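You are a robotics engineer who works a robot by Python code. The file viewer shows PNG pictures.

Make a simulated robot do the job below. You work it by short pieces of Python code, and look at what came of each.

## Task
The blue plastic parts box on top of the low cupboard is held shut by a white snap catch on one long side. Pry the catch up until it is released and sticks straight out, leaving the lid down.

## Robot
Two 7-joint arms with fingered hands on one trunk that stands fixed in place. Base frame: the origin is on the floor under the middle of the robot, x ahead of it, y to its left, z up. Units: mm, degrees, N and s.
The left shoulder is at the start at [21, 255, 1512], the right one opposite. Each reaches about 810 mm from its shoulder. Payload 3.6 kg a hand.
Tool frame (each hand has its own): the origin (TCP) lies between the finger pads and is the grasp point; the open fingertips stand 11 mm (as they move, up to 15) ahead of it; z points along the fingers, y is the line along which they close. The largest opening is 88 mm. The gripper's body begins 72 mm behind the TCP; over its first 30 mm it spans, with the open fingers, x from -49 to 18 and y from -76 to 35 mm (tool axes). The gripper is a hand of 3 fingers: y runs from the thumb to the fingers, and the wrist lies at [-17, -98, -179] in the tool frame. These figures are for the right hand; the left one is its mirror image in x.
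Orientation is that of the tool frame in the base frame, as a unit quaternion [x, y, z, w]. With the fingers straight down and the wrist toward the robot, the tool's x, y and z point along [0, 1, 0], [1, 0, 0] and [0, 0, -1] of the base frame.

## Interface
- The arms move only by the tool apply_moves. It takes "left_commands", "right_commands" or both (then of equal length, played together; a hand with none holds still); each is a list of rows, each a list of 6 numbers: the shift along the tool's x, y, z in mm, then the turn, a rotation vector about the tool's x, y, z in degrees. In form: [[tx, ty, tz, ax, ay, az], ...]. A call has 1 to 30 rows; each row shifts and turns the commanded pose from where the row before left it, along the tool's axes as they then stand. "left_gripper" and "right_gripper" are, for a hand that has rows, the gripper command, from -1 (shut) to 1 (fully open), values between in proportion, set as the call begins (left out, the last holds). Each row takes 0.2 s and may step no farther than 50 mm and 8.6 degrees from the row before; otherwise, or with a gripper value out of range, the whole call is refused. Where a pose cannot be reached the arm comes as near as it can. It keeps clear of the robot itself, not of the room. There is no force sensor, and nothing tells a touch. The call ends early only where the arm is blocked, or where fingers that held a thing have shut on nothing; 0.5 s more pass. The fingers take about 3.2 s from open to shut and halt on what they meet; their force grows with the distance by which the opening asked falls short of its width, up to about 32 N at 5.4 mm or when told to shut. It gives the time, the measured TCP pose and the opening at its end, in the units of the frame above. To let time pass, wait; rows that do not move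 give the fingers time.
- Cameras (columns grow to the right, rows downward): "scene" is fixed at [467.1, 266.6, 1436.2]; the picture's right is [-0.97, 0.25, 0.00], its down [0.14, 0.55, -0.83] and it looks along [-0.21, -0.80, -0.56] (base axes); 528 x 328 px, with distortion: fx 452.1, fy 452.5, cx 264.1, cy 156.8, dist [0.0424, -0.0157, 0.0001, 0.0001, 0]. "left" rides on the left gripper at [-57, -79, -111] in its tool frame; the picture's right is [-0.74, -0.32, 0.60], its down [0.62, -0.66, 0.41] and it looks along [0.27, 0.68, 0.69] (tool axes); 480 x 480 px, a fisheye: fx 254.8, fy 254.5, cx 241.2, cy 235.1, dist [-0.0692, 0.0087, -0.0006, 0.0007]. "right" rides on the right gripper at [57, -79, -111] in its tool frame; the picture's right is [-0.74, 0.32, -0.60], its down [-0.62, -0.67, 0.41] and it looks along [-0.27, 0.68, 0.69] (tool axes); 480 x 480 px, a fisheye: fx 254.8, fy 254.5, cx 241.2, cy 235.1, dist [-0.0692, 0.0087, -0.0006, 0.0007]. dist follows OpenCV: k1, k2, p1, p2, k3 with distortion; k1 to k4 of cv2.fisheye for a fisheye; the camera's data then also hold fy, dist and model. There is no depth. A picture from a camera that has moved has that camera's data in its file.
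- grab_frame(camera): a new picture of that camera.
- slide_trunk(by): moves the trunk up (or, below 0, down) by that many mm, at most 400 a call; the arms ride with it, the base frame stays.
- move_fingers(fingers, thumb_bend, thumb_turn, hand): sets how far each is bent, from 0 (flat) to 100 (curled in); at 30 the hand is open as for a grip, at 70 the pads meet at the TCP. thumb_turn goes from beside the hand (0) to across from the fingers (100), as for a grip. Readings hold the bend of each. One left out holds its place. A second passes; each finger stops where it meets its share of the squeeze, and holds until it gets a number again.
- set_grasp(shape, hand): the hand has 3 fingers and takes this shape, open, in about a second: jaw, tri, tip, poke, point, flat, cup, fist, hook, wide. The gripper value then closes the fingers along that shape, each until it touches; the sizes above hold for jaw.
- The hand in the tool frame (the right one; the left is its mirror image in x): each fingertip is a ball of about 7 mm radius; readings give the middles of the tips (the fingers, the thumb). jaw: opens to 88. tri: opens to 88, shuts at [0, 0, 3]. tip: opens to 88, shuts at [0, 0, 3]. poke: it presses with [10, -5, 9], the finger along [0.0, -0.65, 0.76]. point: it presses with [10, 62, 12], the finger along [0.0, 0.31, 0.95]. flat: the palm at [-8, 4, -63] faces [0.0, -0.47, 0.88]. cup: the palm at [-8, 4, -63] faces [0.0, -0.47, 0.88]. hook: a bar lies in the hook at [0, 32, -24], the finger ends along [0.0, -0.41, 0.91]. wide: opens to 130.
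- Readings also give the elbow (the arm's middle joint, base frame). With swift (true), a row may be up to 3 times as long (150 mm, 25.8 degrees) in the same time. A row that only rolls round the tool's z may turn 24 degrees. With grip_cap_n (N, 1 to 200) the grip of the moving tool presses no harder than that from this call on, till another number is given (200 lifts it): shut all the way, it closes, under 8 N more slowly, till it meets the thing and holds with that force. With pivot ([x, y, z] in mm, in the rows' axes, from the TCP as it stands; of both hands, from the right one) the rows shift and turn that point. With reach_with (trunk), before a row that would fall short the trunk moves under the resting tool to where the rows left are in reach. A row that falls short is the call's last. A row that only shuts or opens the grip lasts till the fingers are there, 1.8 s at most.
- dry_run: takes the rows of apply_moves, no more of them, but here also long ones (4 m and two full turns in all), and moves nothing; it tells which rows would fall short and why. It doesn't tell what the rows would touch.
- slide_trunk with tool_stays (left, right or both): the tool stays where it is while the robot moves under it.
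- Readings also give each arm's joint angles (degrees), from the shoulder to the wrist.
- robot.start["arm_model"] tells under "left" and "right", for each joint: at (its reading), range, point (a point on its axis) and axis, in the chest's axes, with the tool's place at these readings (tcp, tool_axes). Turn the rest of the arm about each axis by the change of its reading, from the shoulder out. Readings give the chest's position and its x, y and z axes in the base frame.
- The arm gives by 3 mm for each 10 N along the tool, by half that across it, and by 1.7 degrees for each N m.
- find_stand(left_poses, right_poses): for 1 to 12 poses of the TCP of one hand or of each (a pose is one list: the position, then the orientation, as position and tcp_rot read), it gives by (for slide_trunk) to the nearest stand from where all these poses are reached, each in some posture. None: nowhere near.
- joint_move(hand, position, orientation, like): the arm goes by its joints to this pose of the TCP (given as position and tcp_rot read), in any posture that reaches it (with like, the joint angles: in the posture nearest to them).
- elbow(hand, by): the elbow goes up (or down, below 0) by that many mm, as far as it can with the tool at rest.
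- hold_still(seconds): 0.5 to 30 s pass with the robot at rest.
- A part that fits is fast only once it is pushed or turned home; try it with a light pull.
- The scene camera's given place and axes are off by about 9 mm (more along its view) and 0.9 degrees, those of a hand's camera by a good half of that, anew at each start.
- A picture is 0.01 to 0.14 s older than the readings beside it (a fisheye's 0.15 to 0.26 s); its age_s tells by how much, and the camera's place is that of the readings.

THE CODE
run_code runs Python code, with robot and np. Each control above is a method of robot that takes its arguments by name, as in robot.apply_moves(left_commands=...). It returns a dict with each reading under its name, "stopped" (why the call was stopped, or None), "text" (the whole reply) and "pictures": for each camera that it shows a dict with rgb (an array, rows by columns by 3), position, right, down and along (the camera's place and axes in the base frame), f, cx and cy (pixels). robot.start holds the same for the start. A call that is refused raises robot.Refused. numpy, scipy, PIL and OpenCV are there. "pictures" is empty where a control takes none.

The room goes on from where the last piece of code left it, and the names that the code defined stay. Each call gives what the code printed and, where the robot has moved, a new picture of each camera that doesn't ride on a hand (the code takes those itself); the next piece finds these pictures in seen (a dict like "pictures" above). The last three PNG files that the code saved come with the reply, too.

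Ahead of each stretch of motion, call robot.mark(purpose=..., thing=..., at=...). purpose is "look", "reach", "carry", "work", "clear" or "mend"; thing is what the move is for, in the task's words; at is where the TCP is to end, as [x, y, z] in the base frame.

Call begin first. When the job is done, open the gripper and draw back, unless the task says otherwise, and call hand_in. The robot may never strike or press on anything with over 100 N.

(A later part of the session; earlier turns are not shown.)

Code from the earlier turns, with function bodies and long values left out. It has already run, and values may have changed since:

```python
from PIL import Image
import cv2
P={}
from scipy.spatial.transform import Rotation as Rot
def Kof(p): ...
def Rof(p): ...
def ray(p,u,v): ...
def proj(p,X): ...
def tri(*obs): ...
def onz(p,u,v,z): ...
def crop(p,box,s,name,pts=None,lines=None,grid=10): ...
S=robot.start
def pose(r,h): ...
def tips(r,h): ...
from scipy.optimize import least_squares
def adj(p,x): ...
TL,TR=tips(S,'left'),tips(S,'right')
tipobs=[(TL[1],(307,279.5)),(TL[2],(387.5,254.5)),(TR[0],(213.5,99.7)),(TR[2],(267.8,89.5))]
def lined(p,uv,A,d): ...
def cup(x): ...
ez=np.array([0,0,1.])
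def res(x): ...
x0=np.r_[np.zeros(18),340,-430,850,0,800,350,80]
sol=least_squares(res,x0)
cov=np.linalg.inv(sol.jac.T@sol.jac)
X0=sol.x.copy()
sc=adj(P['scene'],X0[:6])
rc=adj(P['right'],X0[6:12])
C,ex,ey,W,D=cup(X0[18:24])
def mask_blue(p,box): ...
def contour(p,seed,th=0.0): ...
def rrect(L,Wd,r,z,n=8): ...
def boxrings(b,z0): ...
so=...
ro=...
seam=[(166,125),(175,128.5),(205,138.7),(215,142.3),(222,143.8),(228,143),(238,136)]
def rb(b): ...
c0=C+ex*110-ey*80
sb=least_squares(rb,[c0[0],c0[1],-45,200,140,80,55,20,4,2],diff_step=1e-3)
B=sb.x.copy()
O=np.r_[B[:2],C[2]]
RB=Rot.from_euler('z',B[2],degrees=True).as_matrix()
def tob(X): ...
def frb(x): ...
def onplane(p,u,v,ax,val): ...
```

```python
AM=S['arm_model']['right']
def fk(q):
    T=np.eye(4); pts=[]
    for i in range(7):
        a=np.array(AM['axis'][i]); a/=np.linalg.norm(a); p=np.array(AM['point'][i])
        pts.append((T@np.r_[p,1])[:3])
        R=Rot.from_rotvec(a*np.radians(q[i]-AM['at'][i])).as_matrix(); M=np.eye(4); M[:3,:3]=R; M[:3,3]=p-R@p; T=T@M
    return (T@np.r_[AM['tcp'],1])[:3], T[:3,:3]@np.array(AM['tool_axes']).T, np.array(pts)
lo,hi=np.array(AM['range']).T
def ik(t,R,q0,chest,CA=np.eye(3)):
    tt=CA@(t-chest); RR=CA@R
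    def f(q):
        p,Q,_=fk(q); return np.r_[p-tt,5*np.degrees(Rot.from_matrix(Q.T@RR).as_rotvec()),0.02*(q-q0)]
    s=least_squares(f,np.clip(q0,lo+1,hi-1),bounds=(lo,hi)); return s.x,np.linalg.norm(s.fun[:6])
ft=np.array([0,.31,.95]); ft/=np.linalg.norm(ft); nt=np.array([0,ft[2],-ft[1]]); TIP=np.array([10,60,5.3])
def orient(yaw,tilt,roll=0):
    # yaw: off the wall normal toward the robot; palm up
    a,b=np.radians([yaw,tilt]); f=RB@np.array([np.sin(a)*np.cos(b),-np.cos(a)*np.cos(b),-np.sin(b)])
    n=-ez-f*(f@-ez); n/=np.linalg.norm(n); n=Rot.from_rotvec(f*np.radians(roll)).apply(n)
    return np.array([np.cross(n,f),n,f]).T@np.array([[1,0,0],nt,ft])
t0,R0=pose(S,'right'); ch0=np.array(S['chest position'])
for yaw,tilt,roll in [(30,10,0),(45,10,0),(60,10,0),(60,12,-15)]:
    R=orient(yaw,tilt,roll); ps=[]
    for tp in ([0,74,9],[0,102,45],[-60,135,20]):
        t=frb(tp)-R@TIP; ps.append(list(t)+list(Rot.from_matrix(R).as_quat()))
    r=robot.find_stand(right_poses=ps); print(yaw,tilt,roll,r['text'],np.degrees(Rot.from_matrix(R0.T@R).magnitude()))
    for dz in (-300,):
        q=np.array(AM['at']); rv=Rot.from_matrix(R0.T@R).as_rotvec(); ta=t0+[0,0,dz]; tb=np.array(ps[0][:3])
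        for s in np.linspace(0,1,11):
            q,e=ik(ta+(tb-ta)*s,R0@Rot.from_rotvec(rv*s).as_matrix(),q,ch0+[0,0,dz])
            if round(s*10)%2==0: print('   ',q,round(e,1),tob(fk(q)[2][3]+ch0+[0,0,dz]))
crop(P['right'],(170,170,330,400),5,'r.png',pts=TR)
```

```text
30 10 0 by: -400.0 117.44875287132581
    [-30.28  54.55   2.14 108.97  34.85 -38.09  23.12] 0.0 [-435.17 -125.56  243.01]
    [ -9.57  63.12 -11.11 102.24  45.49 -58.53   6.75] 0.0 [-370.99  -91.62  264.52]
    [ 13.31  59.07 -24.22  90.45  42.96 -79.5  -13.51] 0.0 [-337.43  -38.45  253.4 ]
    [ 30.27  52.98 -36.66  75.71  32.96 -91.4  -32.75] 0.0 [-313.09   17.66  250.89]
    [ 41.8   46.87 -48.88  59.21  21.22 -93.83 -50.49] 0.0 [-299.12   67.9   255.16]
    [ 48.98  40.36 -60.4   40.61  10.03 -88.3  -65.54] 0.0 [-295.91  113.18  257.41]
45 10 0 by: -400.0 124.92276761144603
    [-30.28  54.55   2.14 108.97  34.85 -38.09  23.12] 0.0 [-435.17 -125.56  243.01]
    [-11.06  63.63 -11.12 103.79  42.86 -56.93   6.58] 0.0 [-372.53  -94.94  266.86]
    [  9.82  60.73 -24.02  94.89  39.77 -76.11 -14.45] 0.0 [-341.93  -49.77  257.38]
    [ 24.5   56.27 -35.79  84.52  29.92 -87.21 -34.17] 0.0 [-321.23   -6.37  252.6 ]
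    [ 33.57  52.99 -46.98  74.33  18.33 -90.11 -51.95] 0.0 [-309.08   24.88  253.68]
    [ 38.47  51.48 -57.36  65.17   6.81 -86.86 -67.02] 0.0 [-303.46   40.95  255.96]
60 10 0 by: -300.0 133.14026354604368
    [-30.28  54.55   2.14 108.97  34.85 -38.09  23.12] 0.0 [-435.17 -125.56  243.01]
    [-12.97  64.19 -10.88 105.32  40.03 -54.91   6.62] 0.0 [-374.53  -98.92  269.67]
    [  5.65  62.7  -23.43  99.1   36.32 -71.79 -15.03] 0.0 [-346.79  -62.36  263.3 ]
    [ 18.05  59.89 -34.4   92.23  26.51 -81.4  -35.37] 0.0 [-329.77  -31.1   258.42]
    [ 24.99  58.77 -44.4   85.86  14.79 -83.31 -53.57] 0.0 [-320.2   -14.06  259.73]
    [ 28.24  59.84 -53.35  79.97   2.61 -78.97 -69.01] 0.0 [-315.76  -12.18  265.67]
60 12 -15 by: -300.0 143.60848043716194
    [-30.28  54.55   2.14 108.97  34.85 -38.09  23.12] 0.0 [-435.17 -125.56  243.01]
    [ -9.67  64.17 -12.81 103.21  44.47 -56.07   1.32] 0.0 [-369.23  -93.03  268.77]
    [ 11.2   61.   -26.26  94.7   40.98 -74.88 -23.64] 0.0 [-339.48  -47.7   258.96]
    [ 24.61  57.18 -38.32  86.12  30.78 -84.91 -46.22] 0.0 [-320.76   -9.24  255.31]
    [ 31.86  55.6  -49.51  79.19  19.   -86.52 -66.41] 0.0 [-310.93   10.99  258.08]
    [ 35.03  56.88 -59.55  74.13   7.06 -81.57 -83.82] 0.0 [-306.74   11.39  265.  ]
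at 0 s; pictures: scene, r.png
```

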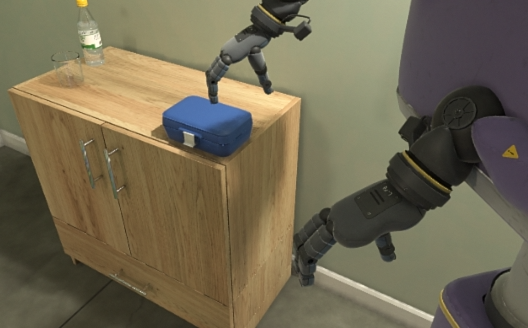

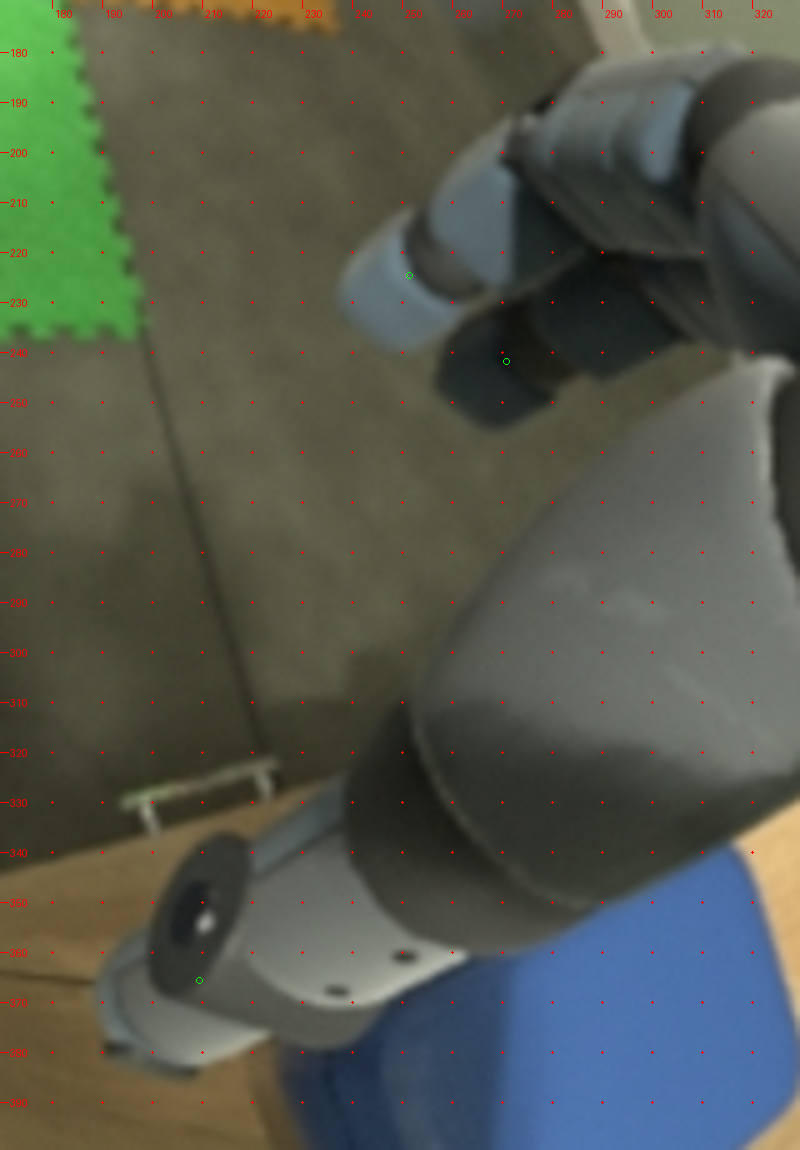

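```python
for yaw,dz in [(55,-230),(55,-250),(50,-250),(60,-240)]:
    R=orient(yaw,10,0); q=np.array([28,59,-53,70,2,-79,-69.])
    for tp in ([-55,125,20],[0,74,9],[0,102,45],[-30,140,42]):
        q,e=ik(frb(tp)-R@TIP,R,q,ch0+[0,0,dz]); pts=fk(q)[2]; print(yaw,dz,tp,q,round(e,1),np.linalg.norm(pts[5]-pts[1]).round())
```

```text
55 -230 [-55, 125, 20] [ 28.42  46.39 -55.7   73.24  -3.06 -87.3  -62.88] 0.0 517.0
55 -230 [0, 74, 9] [ 30.17  47.53 -55.07  59.29  -2.01 -72.99 -64.68] 0.0 550.0
55 -230 [0, 102, 45] [ 32.81  48.67 -54.29  65.92  -0.55 -79.63 -68.34] 0.0 535.0
55 -230 [-30, 140, 42] [ 33.    45.22 -55.26  69.76  -2.15 -86.39 -67.01] 0.0 526.0
55 -250 [-55, 125, 20] [ 28.65  48.71 -54.96  77.76  -1.85 -89.93 -64.24] 0.0 504.0
55 -250 [0, 74, 9] [ 29.92  50.4  -54.2   64.72  -0.6  -75.95 -66.12] 0.0 538.0
55 -250 [0, 102, 45] [ 32.97  51.04 -53.44  70.4    0.7  -82.25 -69.8 ] 0.0 524.0
55 -250 [-30, 140, 42] [ 33.32  47.41 -54.5   74.11  -1.02 -89.03 -68.48] 0.0 514.0
50 -250 [-55, 125, 20] [ 30.83  45.86 -54.25  72.99  -0.99 -92.22 -63.87] 0.0 517.0
50 -250 [0, 74, 9] [ 32.61  47.11 -53.59  59.13   0.01 -78.05 -66.24] 0.0 551.0
50 -250 [0, 102, 45] [ 35.53  47.8  -52.97  64.94   0.98 -84.52 -69.61] 0.0 538.0
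50 -250 [-30, 140, 42] [ 35.65  44.36 -53.97  68.78  -0.55 -91.17 -67.96] 0.0 528.0
60 -240 [-55, 125, 20] [ 26.45  50.4  -56.09  79.86  -3.54 -86.02 -63.79] 0.0 498.0
60 -240 [0, 74, 9] [ 27.55  52.16 -55.35  66.96  -2.25 -71.98 -65.09] 0.0 533.0
60 -240 [0, 102, 45] [ 30.5   53.06 -54.46  73.04  -0.46 -78.26 -69.08] 0.0 517.0
60 -240 [-30, 140, 42] [ 30.95  49.36 -55.47  76.76  -2.26 -85.2  -68.11] 0.0 507.0
at 0 s; pictures: none, as the robot has not moved
```

```python
RT=orient(55,10,0)
pre=frb([-55,128,22])-RT@TIP
robot.mark(purpose='reach',thing='white snap catch',at=pre.round(1).tolist())
r=robot.set_grasp(shape='point',hand='right'); print(r['text'])
V=[]  # views: (readings, right picture, scene picture)
def snap():
    a=robot.grab_frame(camera='right'); b=robot.grab_frame(camera='scene')
    V.append((a,a['pictures']['right'],b['pictures']['scene'])); return V[-1]
V.append((S,P['right'],P['scene']))
snap()
r=robot.slide_trunk(by=-230); print(r['text'])
snap()
print(V[-1][0].keys())
crop(V[1][1],(0,0,480,480),2,'r1.png',grid=0)
crop(V[2][1],(0,0,480,480),2,'r2.png',grid=0)
a=Image.fromarray(V[1][2]['rgb']).crop((180,0,330,120)).resize((900,720),Image.BICUBIC); a.save('s.png')
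```

```text
clock: 1.6
left_position: [285.2, -35.2, 1044.5]
left_tcp_rot: [0.707, 0.707, 0.0, -0.001]
left_finger_gap: 87.9
left_shape: jaw
left_bend: [30.0, 30.0, 97.0]
left_fingertips: [[-9.8, 50.6, 2.9], [10.7, 50.9, 3.2], [0.2, -51.3, 0.4]]
left_joint angles: [16.2, 6.9, -75.6, 100.7, -18.5, -88.8, 75.3]
left_elbow: [114.0, 262.9, 1211.6]
right_position: [320.7, -444.0, 1061.7]
right_tcp_rot: [0.707, 0.708, 0.0, -0.001]
right_finger_gap: 82.5
right_shape: point
right_bend: [59.0, 92.0, 56.0]
right_fingertips: [[10.1, 17.5, 6.9], [-10.5, 16.6, 6.7], [20.4, 25.4, -20.9]]
right_joint angles: [-30.5, 54.4, 2.6, 109.9, 34.2, -38.8, 23.6]
right_elbow: [-47.5, -509.0, 1337.2]
trunk travel left (down, up): [-653.0, 104.0]
chest position: [3.0, -1.1, 1510.4]
chest axes: [[1.0, 0.0, -0.0035], [0.0, 1.0, 0.0013], [0.0035, -0.0013, 1.0]]
clock: 5.0
left_position: [284.4, -33.5, 815.1]
left_tcp_rot: [0.707, 0.707, 0.0, -0.001]
left_finger_gap: 87.9
left_shape: jaw
left_bend: [30.0, 30.0, 97.0]
left_fingertips: [[-9.8, 50.6, 2.9], [10.7, 50.9, 3.2], [0.2, -51.3, 0.4]]
left_joint angles: [20.8, 8.0, -80.8, 103.0, -17.6, -91.9, 79.9]
left_elbow: [139.9, 270.3, 985.5]
right_position: [319.6, -443.2, 832.4]
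right_tcp_rot: [0.707, 0.708, 0.0, -0.001]
right_finger_gap: 82.5
right_shape: point
right_bend: [65.0, 99.0, 62.0]
right_fingertips: [[10.0, 9.8, 6.3], [-9.8, 9.6, 5.8], [21.0, 18.2, -21.3]]
right_joint angles: [-32.9, 51.6, 7.5, 112.5, 34.4, -38.9, 20.8]
right_elbow: [-48.2, -502.5, 1108.5]
trunk travel left (down, up): [-423.0, 334.0]
chest position: [21.1, -1.5, 1280.8]
chest axes: [[0.9986, 0.0001, -0.0531], [0.0, 1.0, 0.0012], [0.0531, -0.0012, 0.9986]]
dict_keys(['stopped', 'text', 'taken', 'pictures'])
at 5 s; pictures: scene, r1.png, r2.png, s.png
```

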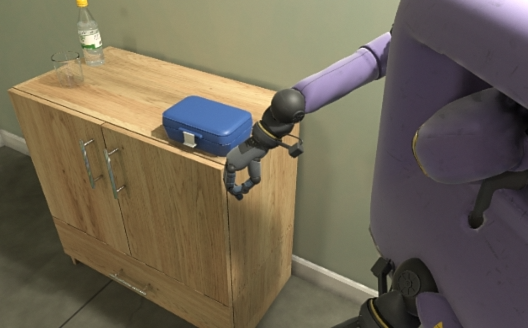

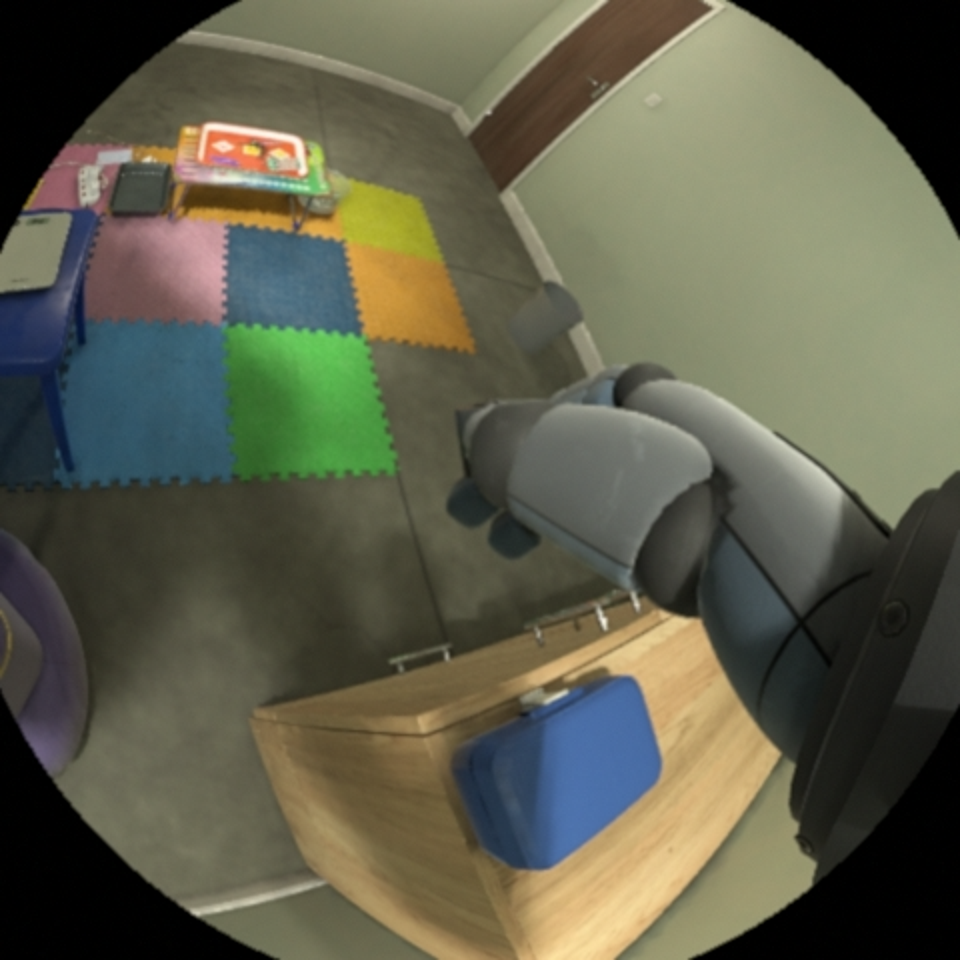

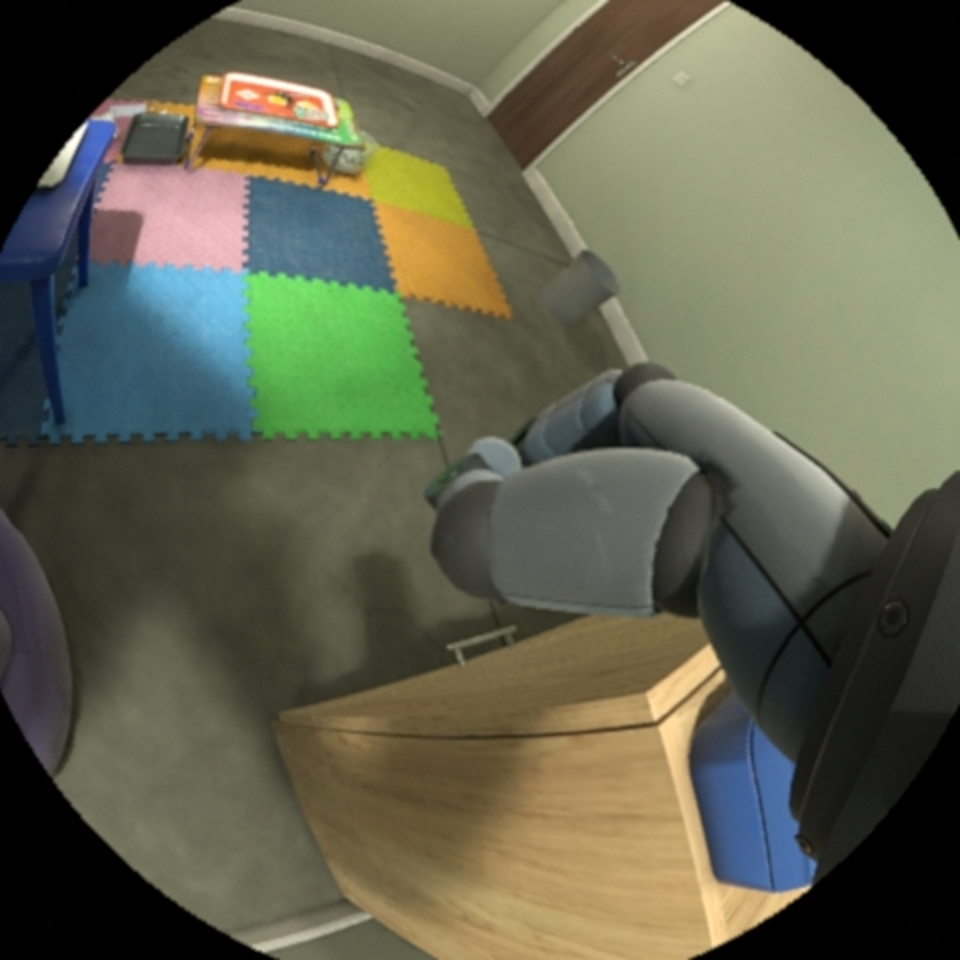

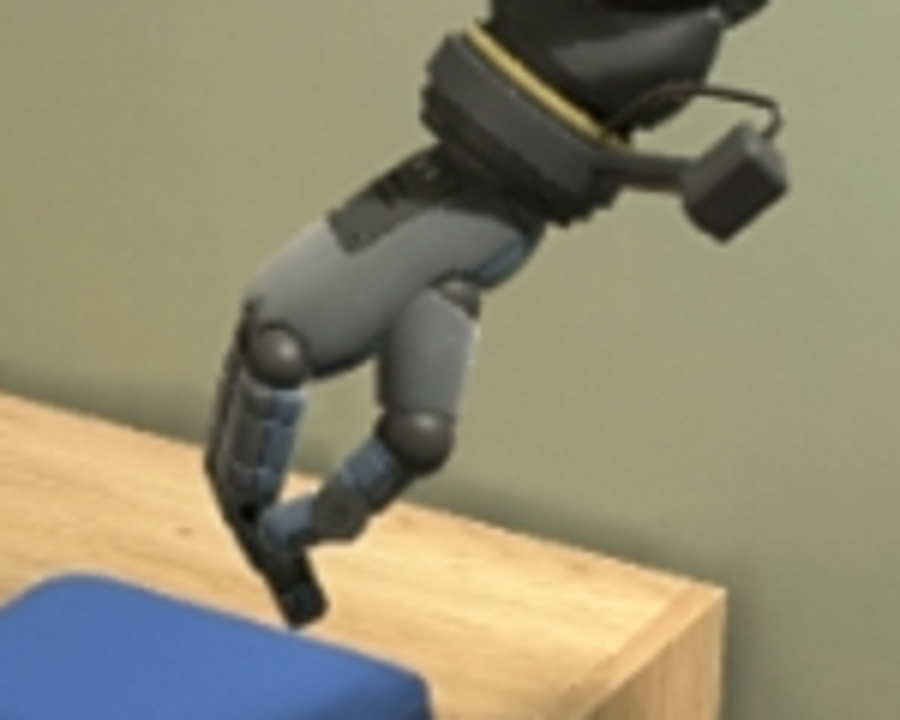

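```python
last=r
RD={1:None,2:r}
a=robot.grab_frame(camera='scene'); print(a['text'],a['taken'])
crop(adj(a['pictures']['scene'],X0[:6]),(200,100,320,220),8,'s.png',pts=tips(r,'right'))
b=robot.grab_frame(camera='right')['pictures']['right']
crop(b,(190,160,380,330),5,'r2.png',pts=tips(r,'right'))
crop(V[1][1],(200,320,340,440),8,'r1.png')
```

```text
taken
at 5 s; pictures: s.png, r2.png, r1.png
```

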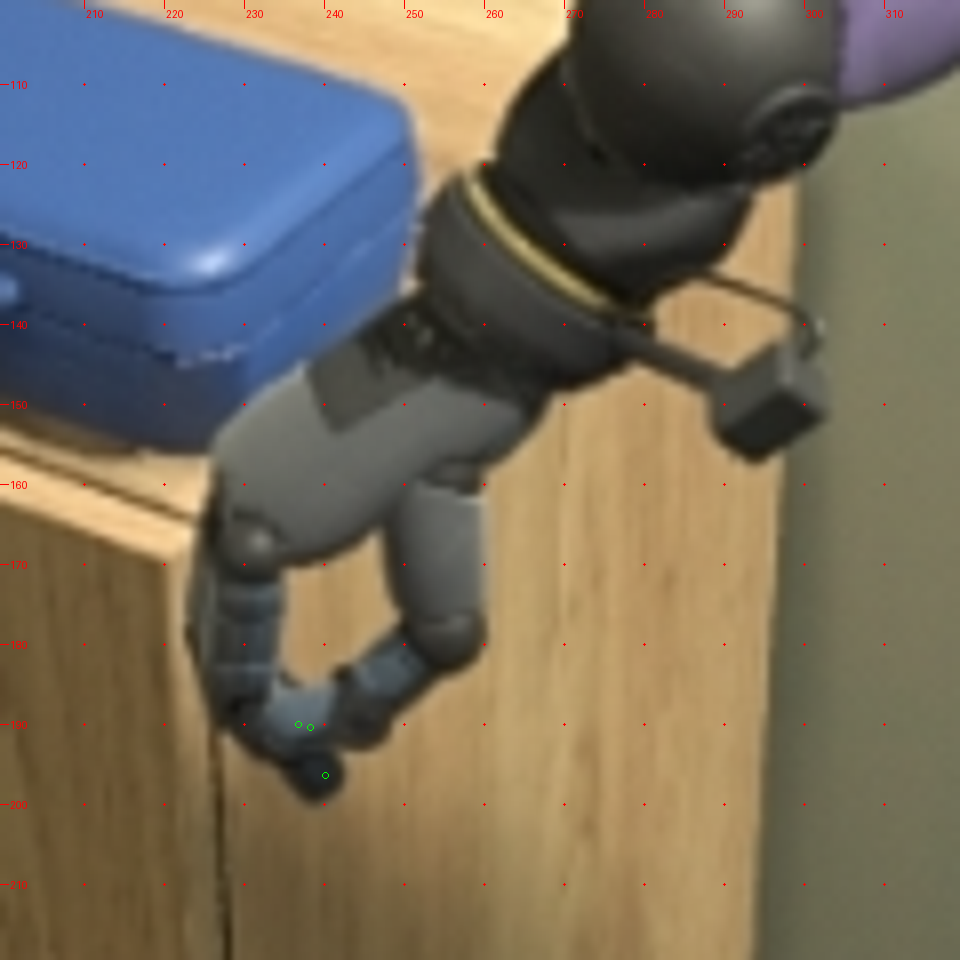

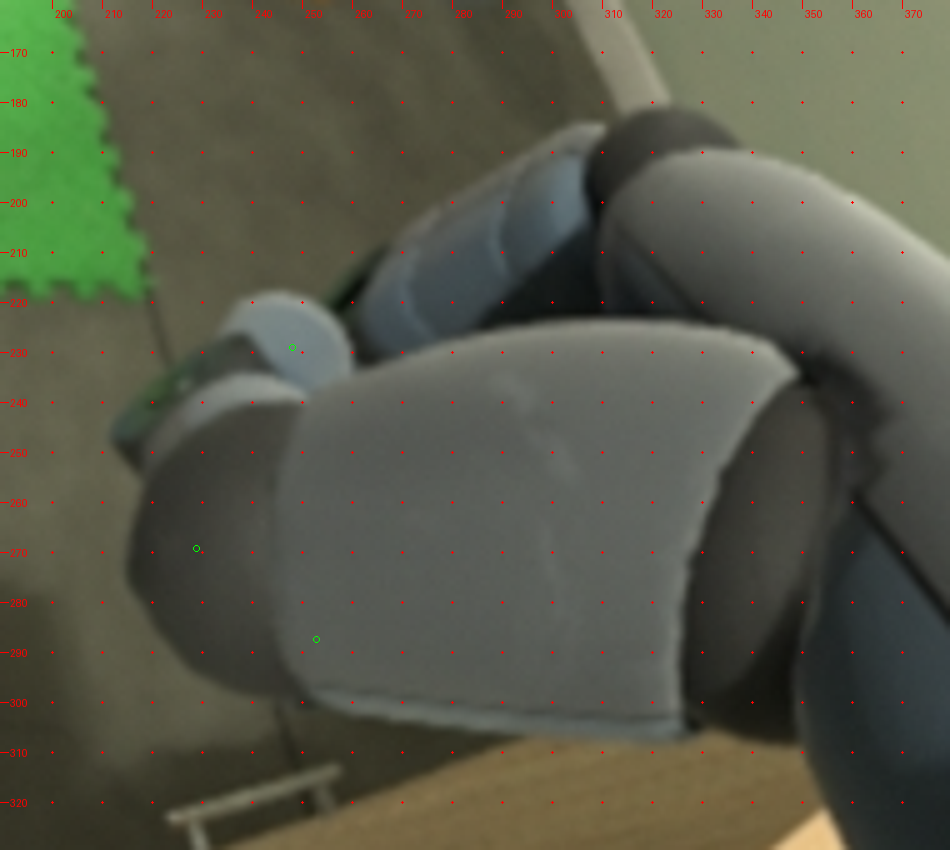

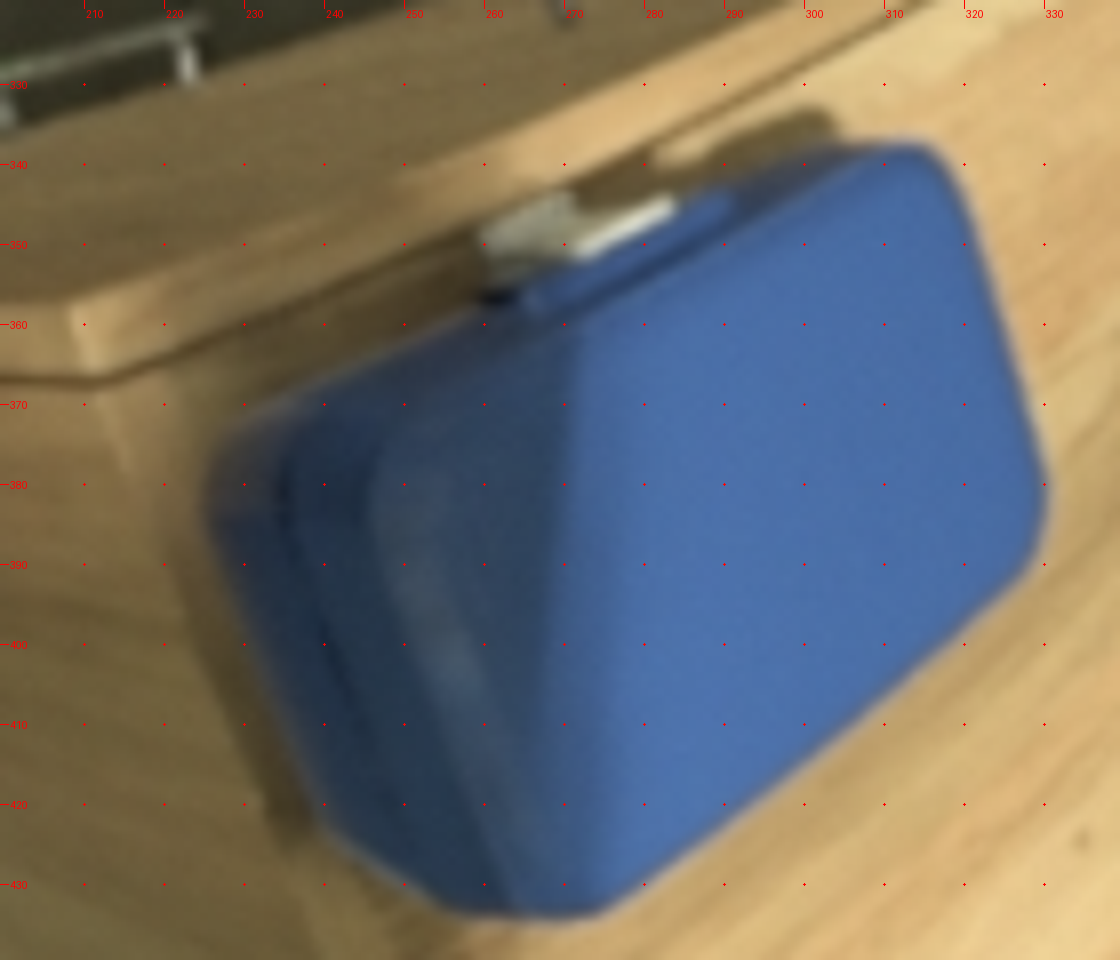

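```python
crop(V[2][1],(290,300,420,470),7,'r2.png')
crop(V[2][2],(150,85,260,175),10,'s.png')
def ontool(p,u,v,t,R,xv):
    o,d=ray(p,u,v); o=(o-t)@R; d=d@R; return o+d*(xv-o[0])/d[0]
print('PIP right',ontool(sc,212.5,81.5,t0,R0,18), 'MCP',ontool(sc,225.5,58.5,t0,R0,10))
tl,Rl=pose(S,'left'); print('PIP left',ontool(sc,309.8,261,tl,Rl,18))
```

```text
PIP right [ 18.    51.84 -35.86] MCP [ 10.    26.05 -71.64]
PIP left [ 18.    52.52 -35.3 ]
at 5 s; pictures: r2.png, s.png
```

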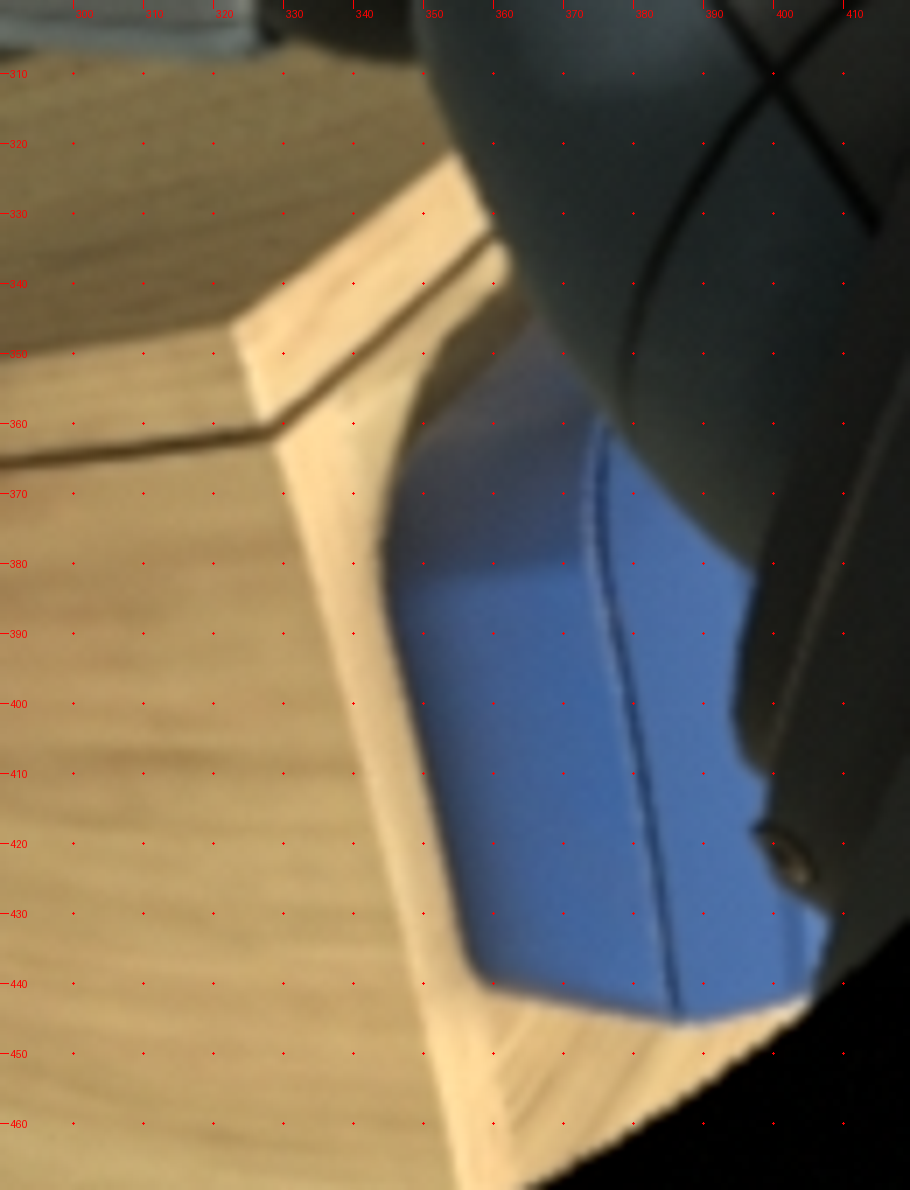

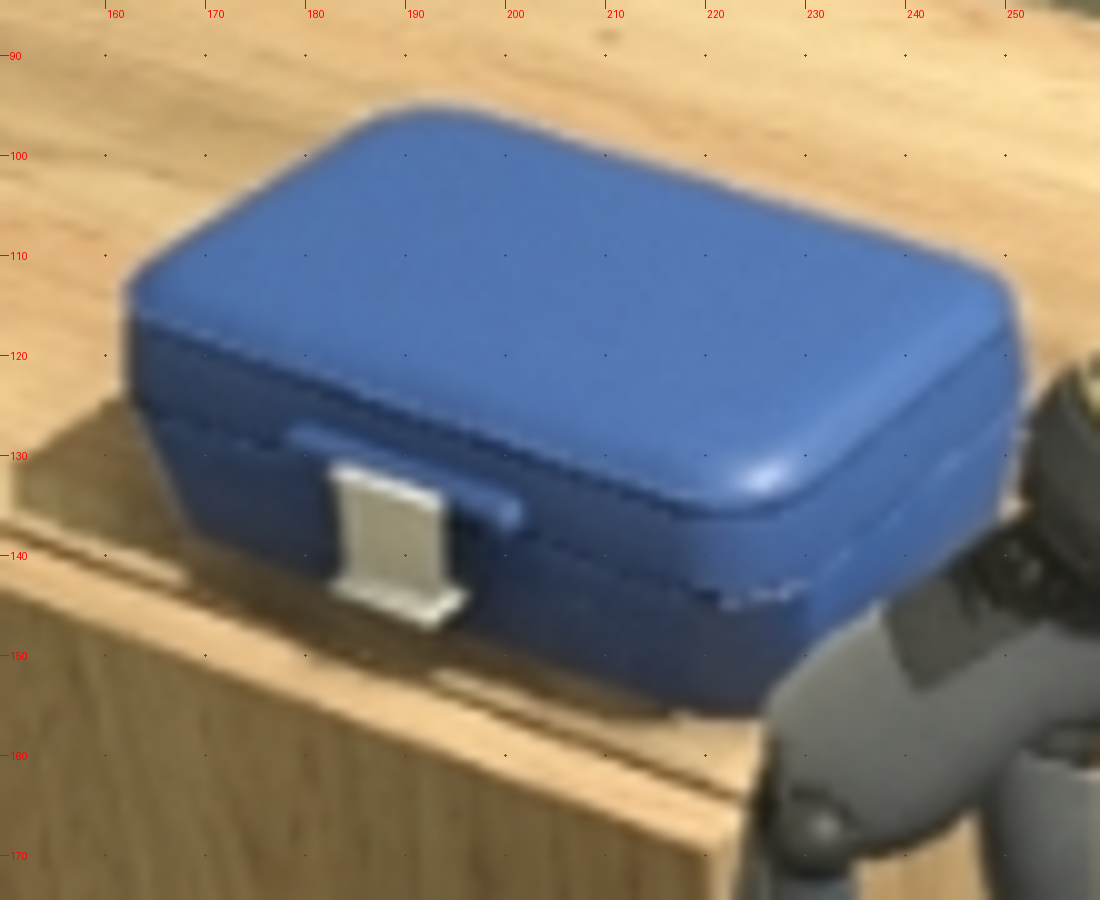

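```python
r1=adj(V[1][1],X0[6:12]); r2=adj(V[2][1],X0[6:12])
for nm,obs in dict(corner=[(sc,225.5,164.3),(r1,211.5,367),(r2,328.3,361.7)],cornerR=[(r1,211.5,367),(r2,328.3,361.7)],door=[(sc,220.5,169.7),(r1,208,357.5),(r2,322.3,346)],
   lipnear=[(sc,192.3,146.8),(r1,259.3,348.8)],lipfar=[(sc,182.6,143.3),(r1,270.3,343.3)],topnear=[(sc,193.4,134.5),(r1,271.5,351)],topfar=[(sc,182.7,131.5),(r1,283.7,344.7)]).items():
    X,e=tri(*obs); print(nm,tob(X),e)
ft=np.array([0,0,1.]); nt=np.array([0,1.,0]); TIP=np.array([10,51,3.2])
RT=orient(55,10,0)
HAND=[([10,51,3],7),([-10,51,3],7),([10,52,-35],11),([-10,52,-35],11),([10,26,-71],13),([-35,26,-71],15),([0,-52,1],9),([5,-35,-30],12),([57,-79,-111],22),([-17,-45,-110],45),([-17,-98,-179],48)]
def sdbox(p,lo,hi):
    q=np.maximum(np.array(lo)-p,p-np.array(hi)); return np.linalg.norm(np.maximum(q,0))+min(q.max(),0)
def clear(t,R):
    d=[(min(sdbox(tob(t+R@c),[-111,-320,-800],[690,101,0]),sdbox(tob(t+R@c),[-105,-70,0],[105,70,70]),sdbox(tob(t+R@c),[-17,70,19],[17,86,53]))-r,i) for i,(c,r) in enumerate(HAND)]
    return min(d)
def torows(t,R,poses):
    rows=[]
    for t2,R2 in poses:
        rows.append(np.r_[R.T@(t2-t),np.degrees(Rot.from_matrix(R.T@R2).as_rotvec())].tolist()); t,R=t2,R2
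    return rows
t1,R1=pose(last,'right'); tip1=t1+R1@TIP; print(tob(tip1))
goal=frb([-52,116,20]); rv=Rot.from_matrix(R1.T@RT).as_rotvec(); print(np.degrees(np.linalg.norm(rv)))
n=18; w=np.minimum(1,np.minimum(np.arange(1,n+1)/2.5,np.arange(n,0,-1)/3.5)); ss=np.cumsum(w)/w.sum()
poses=[]
for s in ss:
    R=R1@Rot.from_rotvec(rv*s).as_matrix(); t=tip1+(goal-tip1)*s-R@TIP; poses.append((t,R)); print(round(s,2),tob(t+R@TIP),tob(t+R@[-17,-98,-179]),clear(t,R))
rows=torows(t1,R1,poses)
print(robot.dry_run(right_commands=rows)['text'])
```

```text
corner [-112.15   83.85   -0.16] [2.7, 0.9, 2.7]
cornerR [-109.21   83.06   -5.35] [0.6, 0.6]
door [-109.75  101.71   -4.65] [1.9, 0.4, 1.8]
lipnear [-17.46  86.36  22.04] [0.7, 0.7]
lipfar [11.84 87.07 22.85] [0.7, 0.7]
topnear [-19.73  79.97  54.38] [1.2, 1.2]
topfar [14.26 79.4  52.47] [0.4, 0.4]
[-193.12  219.58   30.56]
121.21309058554864
0.03 [-189.57  216.97   30.29] [-272.36   97.14  217.14] (np.float64(112.54935135303162), 5)
0.08 [-182.48  211.77   29.76] [-258.26  101.17  225.09] (np.float64(110.20184869460171), 5)
0.14 [-173.61  205.26   29.1 ] [-241.71  107.76  234.  ] (np.float64(102.07247822106613), 1)
0.2 [-164.74  198.75   28.43] [-226.48  115.85  241.61] (np.float64(94.3998441613248), 1)
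0.26 [-155.87  192.24   27.77] [-212.68  125.19  247.78] (np.float64(81.40147676360688), 6)
0.33 [-147.01  185.73   27.11] [-200.4   135.49  252.39] (np.float64(64.01929444578768), 6)
0.39 [-138.14  179.23   26.44] [-189.7   146.47  255.34] (np.float64(48.269471901529414), 6)
0.45 [-129.27  172.72   25.78] [-180.62  157.8   256.58] (np.float64(35.58285091888697), 6)
0.52 [-120.41  166.21   25.12] [-173.15  169.19  256.06] (np.float64(28.159165426344863), 6)
0.58 [-111.54  159.7    24.45] [-167.27  180.3   253.79] (np.float64(28.085381827532274), 6)
0.64 [-102.67  153.19   23.79] [-162.93  190.84  249.8 ] (np.float64(33.47683227678026), 6)
0.7 [-93.8  146.68  23.13] [-160.05  200.49  244.13] (np.float64(39.12322879588185), 6)
0.77 [-84.94 140.17  22.46] [-158.52  208.98  236.89] (np.float64(38.320485362127414), 0)
0.83 [-76.07 133.67  21.8 ] [-158.22  216.04  228.18] (np.float64(32.42397636359735), 0)
0.89 [-67.2  127.16  21.14] [-158.99  221.43  218.15] (np.float64(26.76630258838751), 0)
0.95 [-59.6  121.58  20.57] [-160.37  224.56  208.63] (np.float64(22.213948995096104), 0)
0.98 [-54.53 117.86  20.19] [-161.6   225.82  201.87] (np.float64(19.407147562976416), 0)
1.0 [-52. 116.  20.] [-162.3   226.19  198.38] (np.float64(18.095663559356748), 0)
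every row is in reach
right fingertips at the last pose, as now bent (base frame): [[399.0, -615.0, 860.0], [419.0, -611.0, 860.0], [383.0, -589.0, 855.0]]
at 5 s; pictures: scene
```

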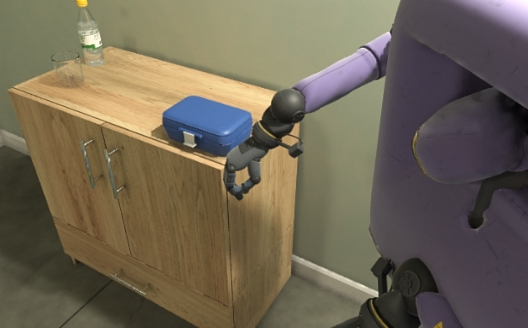

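```python
robot.mark(purpose='reach',thing='white snap catch',at=poses[-1][0].round(1).tolist())
r=robot.set_grasp(shape='jaw',hand='right'); print(r['right_fingertips'],r['right_bend'],r['right_position'])
r=robot.apply_moves(right_commands=rows); last=r; print(r['text'])
cmd=poses[-1]
snap(); RD[3]=r
print(tob(tips(r,'right')))
crop(V[3][1],(0,0,480,480),2,'r1.png',grid=0)
crop(adj(V[3][1],X0[6:12]),(100,170,290,340),6,'r2.png',pts=tips(r,'right'))
crop(adj(V[3][2],X0[:6]),(150,85,260,175),10,'s.png',pts=tips(r,'right'))
```

```text
[[10.1, 51.4, 5.7], [-10.8, 51.0, 5.0], [5.0, -51.9, 0.9]] [30.0, 38.0, 91.0] [319.8, -443.6, 832.3]
clock: 10.8
left_position: [285.0, -34.0, 814.7]
left_tcp_rot: [0.707, 0.707, 0.0, -0.001]
left_finger_gap: 87.9
left_shape: jaw
left_bend: [30.0, 30.0, 97.0]
left_fingertips: [[-9.8, 50.6, 2.9], [10.7, 50.9, 3.2], [0.2, -51.3, 0.4]]
left_joint angles: [20.8, 8.0, -80.8, 103.0, -17.7, -91.9, 79.8]
left_elbow: [141.9, 268.6, 983.6]
right_position: [408.3, -608.2, 871.2]
right_tcp_rot: [-0.07, 0.761, -0.642, 0.059]
right_finger_gap: 80.0
right_shape: jaw
right_bend: [30.0, 37.0, 98.0]
right_fingertips: [[10.1, 51.8, 3.0], [-9.8, 51.8, 3.5], [0.7, -52.4, 0.6]]
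right_joint angles: [27.8, 57.2, -49.1, 82.0, 17.7, -79.5, -69.6]
right_elbow: [135.6, -505.2, 1118.3]
right joints allow a turn about the tool's z of: [190.0, -80.0]
trunk travel left (down, up): [-423.0, 334.0]
chest position: [22.7, -3.0, 1280.5]
chest axes: [[0.9985, 0.0001, -0.0539], [0.0, 1.0, 0.0013], [0.0539, -0.0013, 0.9985]]
[[-53.81 116.46  21.05]
 [-42.02 132.5   20.97]
 [-35.97 115.5  124.17]]
at 11 s; pictures: scene, r1.png, r2.png, s.png
```

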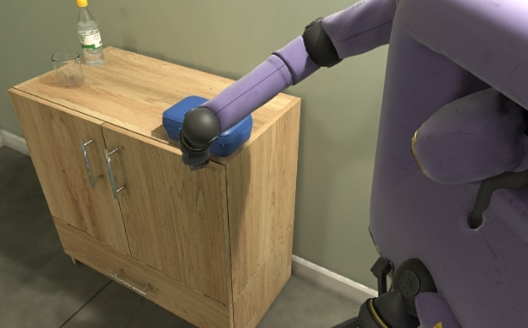

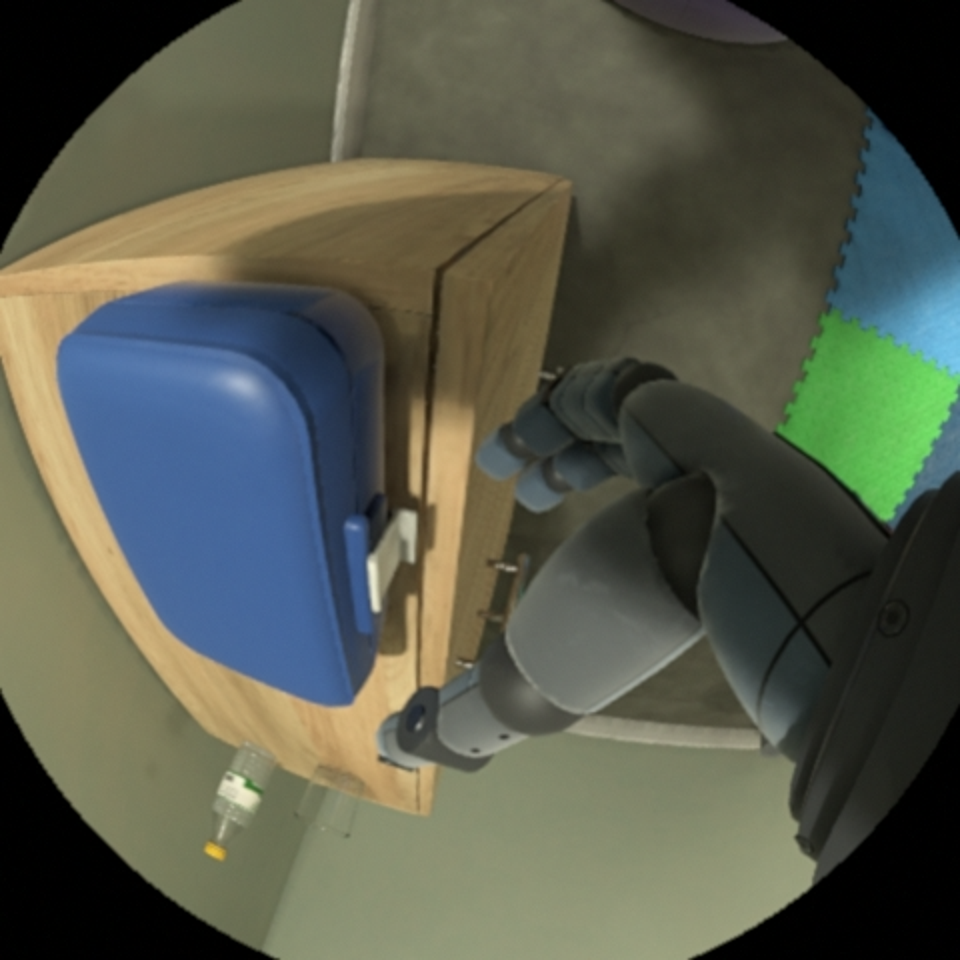

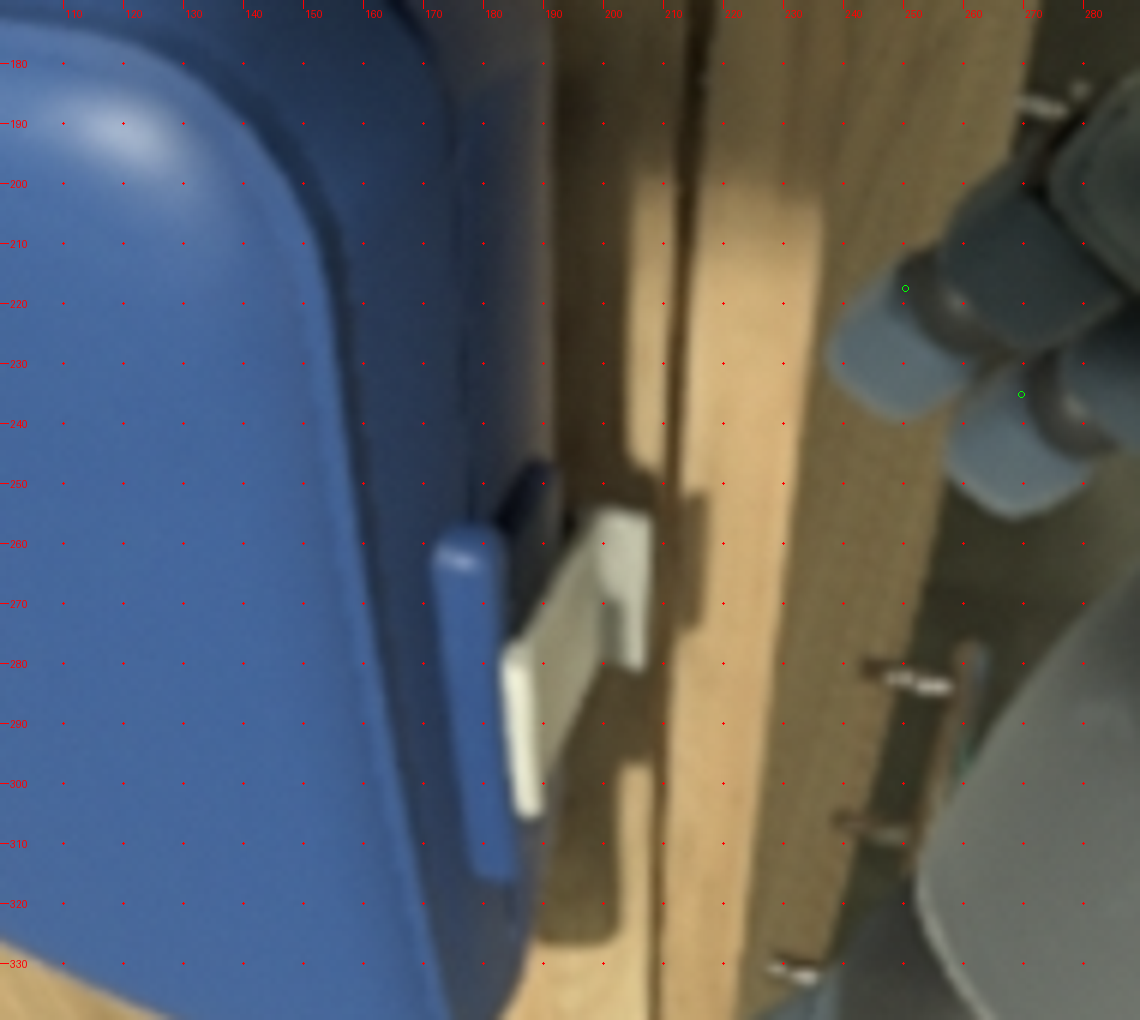

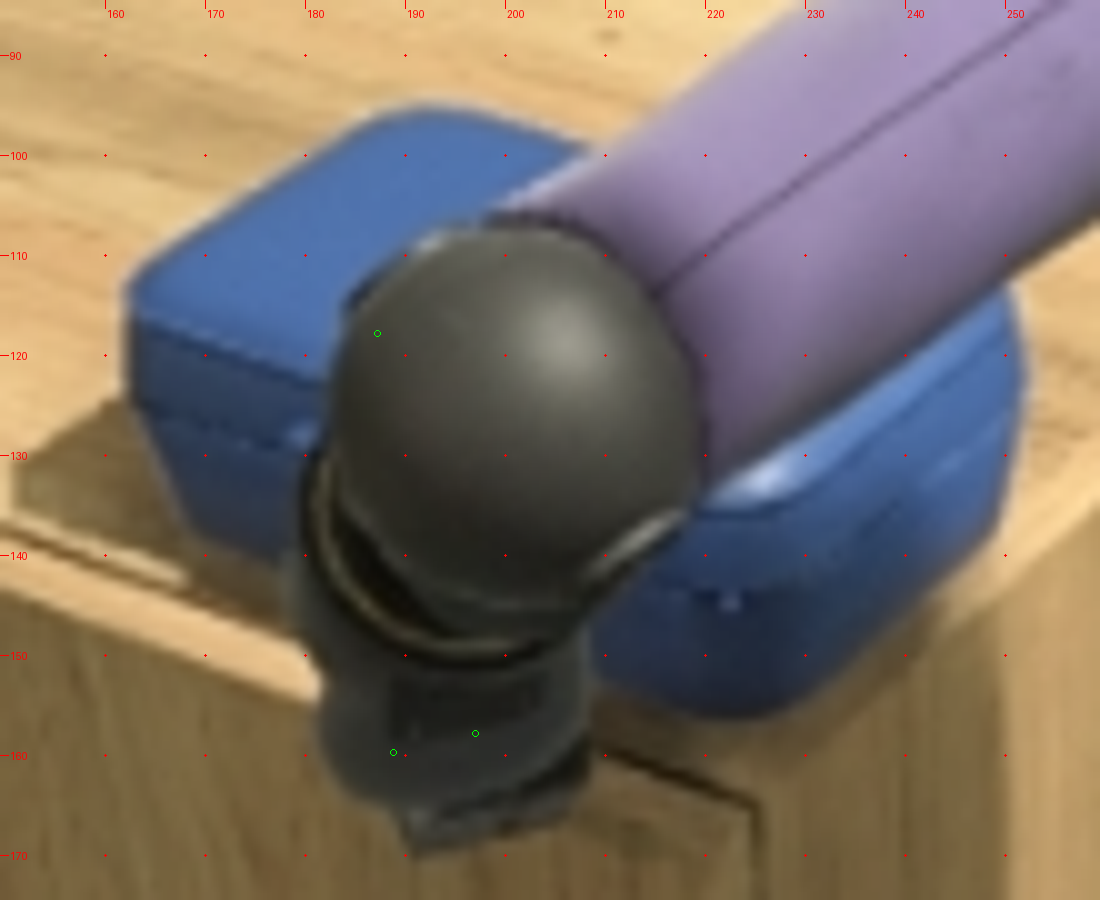

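```python
RD[0]=S
def camintool(r,p):
    t,R=pose(r,'right'); return (p['position']-t)@R, Rof(p)@R
np.set_printoptions(precision=3)
for i in (0,2,3): print(i,*camintool(RD[i],V[i][1]))
print(V[1][1]['position'],V[0][1]['position'])
crop(V[3][1],(165,235,225,325),12,'r2.png',grid=5)
crop(V[3][1],(150,70,300,170),7,'r1.png',grid=10)
crop(V[3][1],(80,330,230,420),7,'s.png',grid=10)
```

```text
0 [  59.072  -78.478 -113.706] [[-0.735  0.319 -0.599]
 [-0.623 -0.665  0.411]
 [-0.268  0.675  0.687]]
2 [  57.965  -76.475 -111.11 ] [[-0.735  0.319 -0.598]
 [-0.623 -0.667  0.41 ]
 [-0.268  0.674  0.688]]
3 [  55.286  -80.676 -110.857] [[-0.737  0.316 -0.598]
 [-0.622 -0.665  0.415]
 [-0.266  0.677  0.686]]
[ 242.8 -385.1 1175.3] [ 242.  -385.3 1175.2]
at 11 s; pictures: r2.png, r1.png, s.png
```

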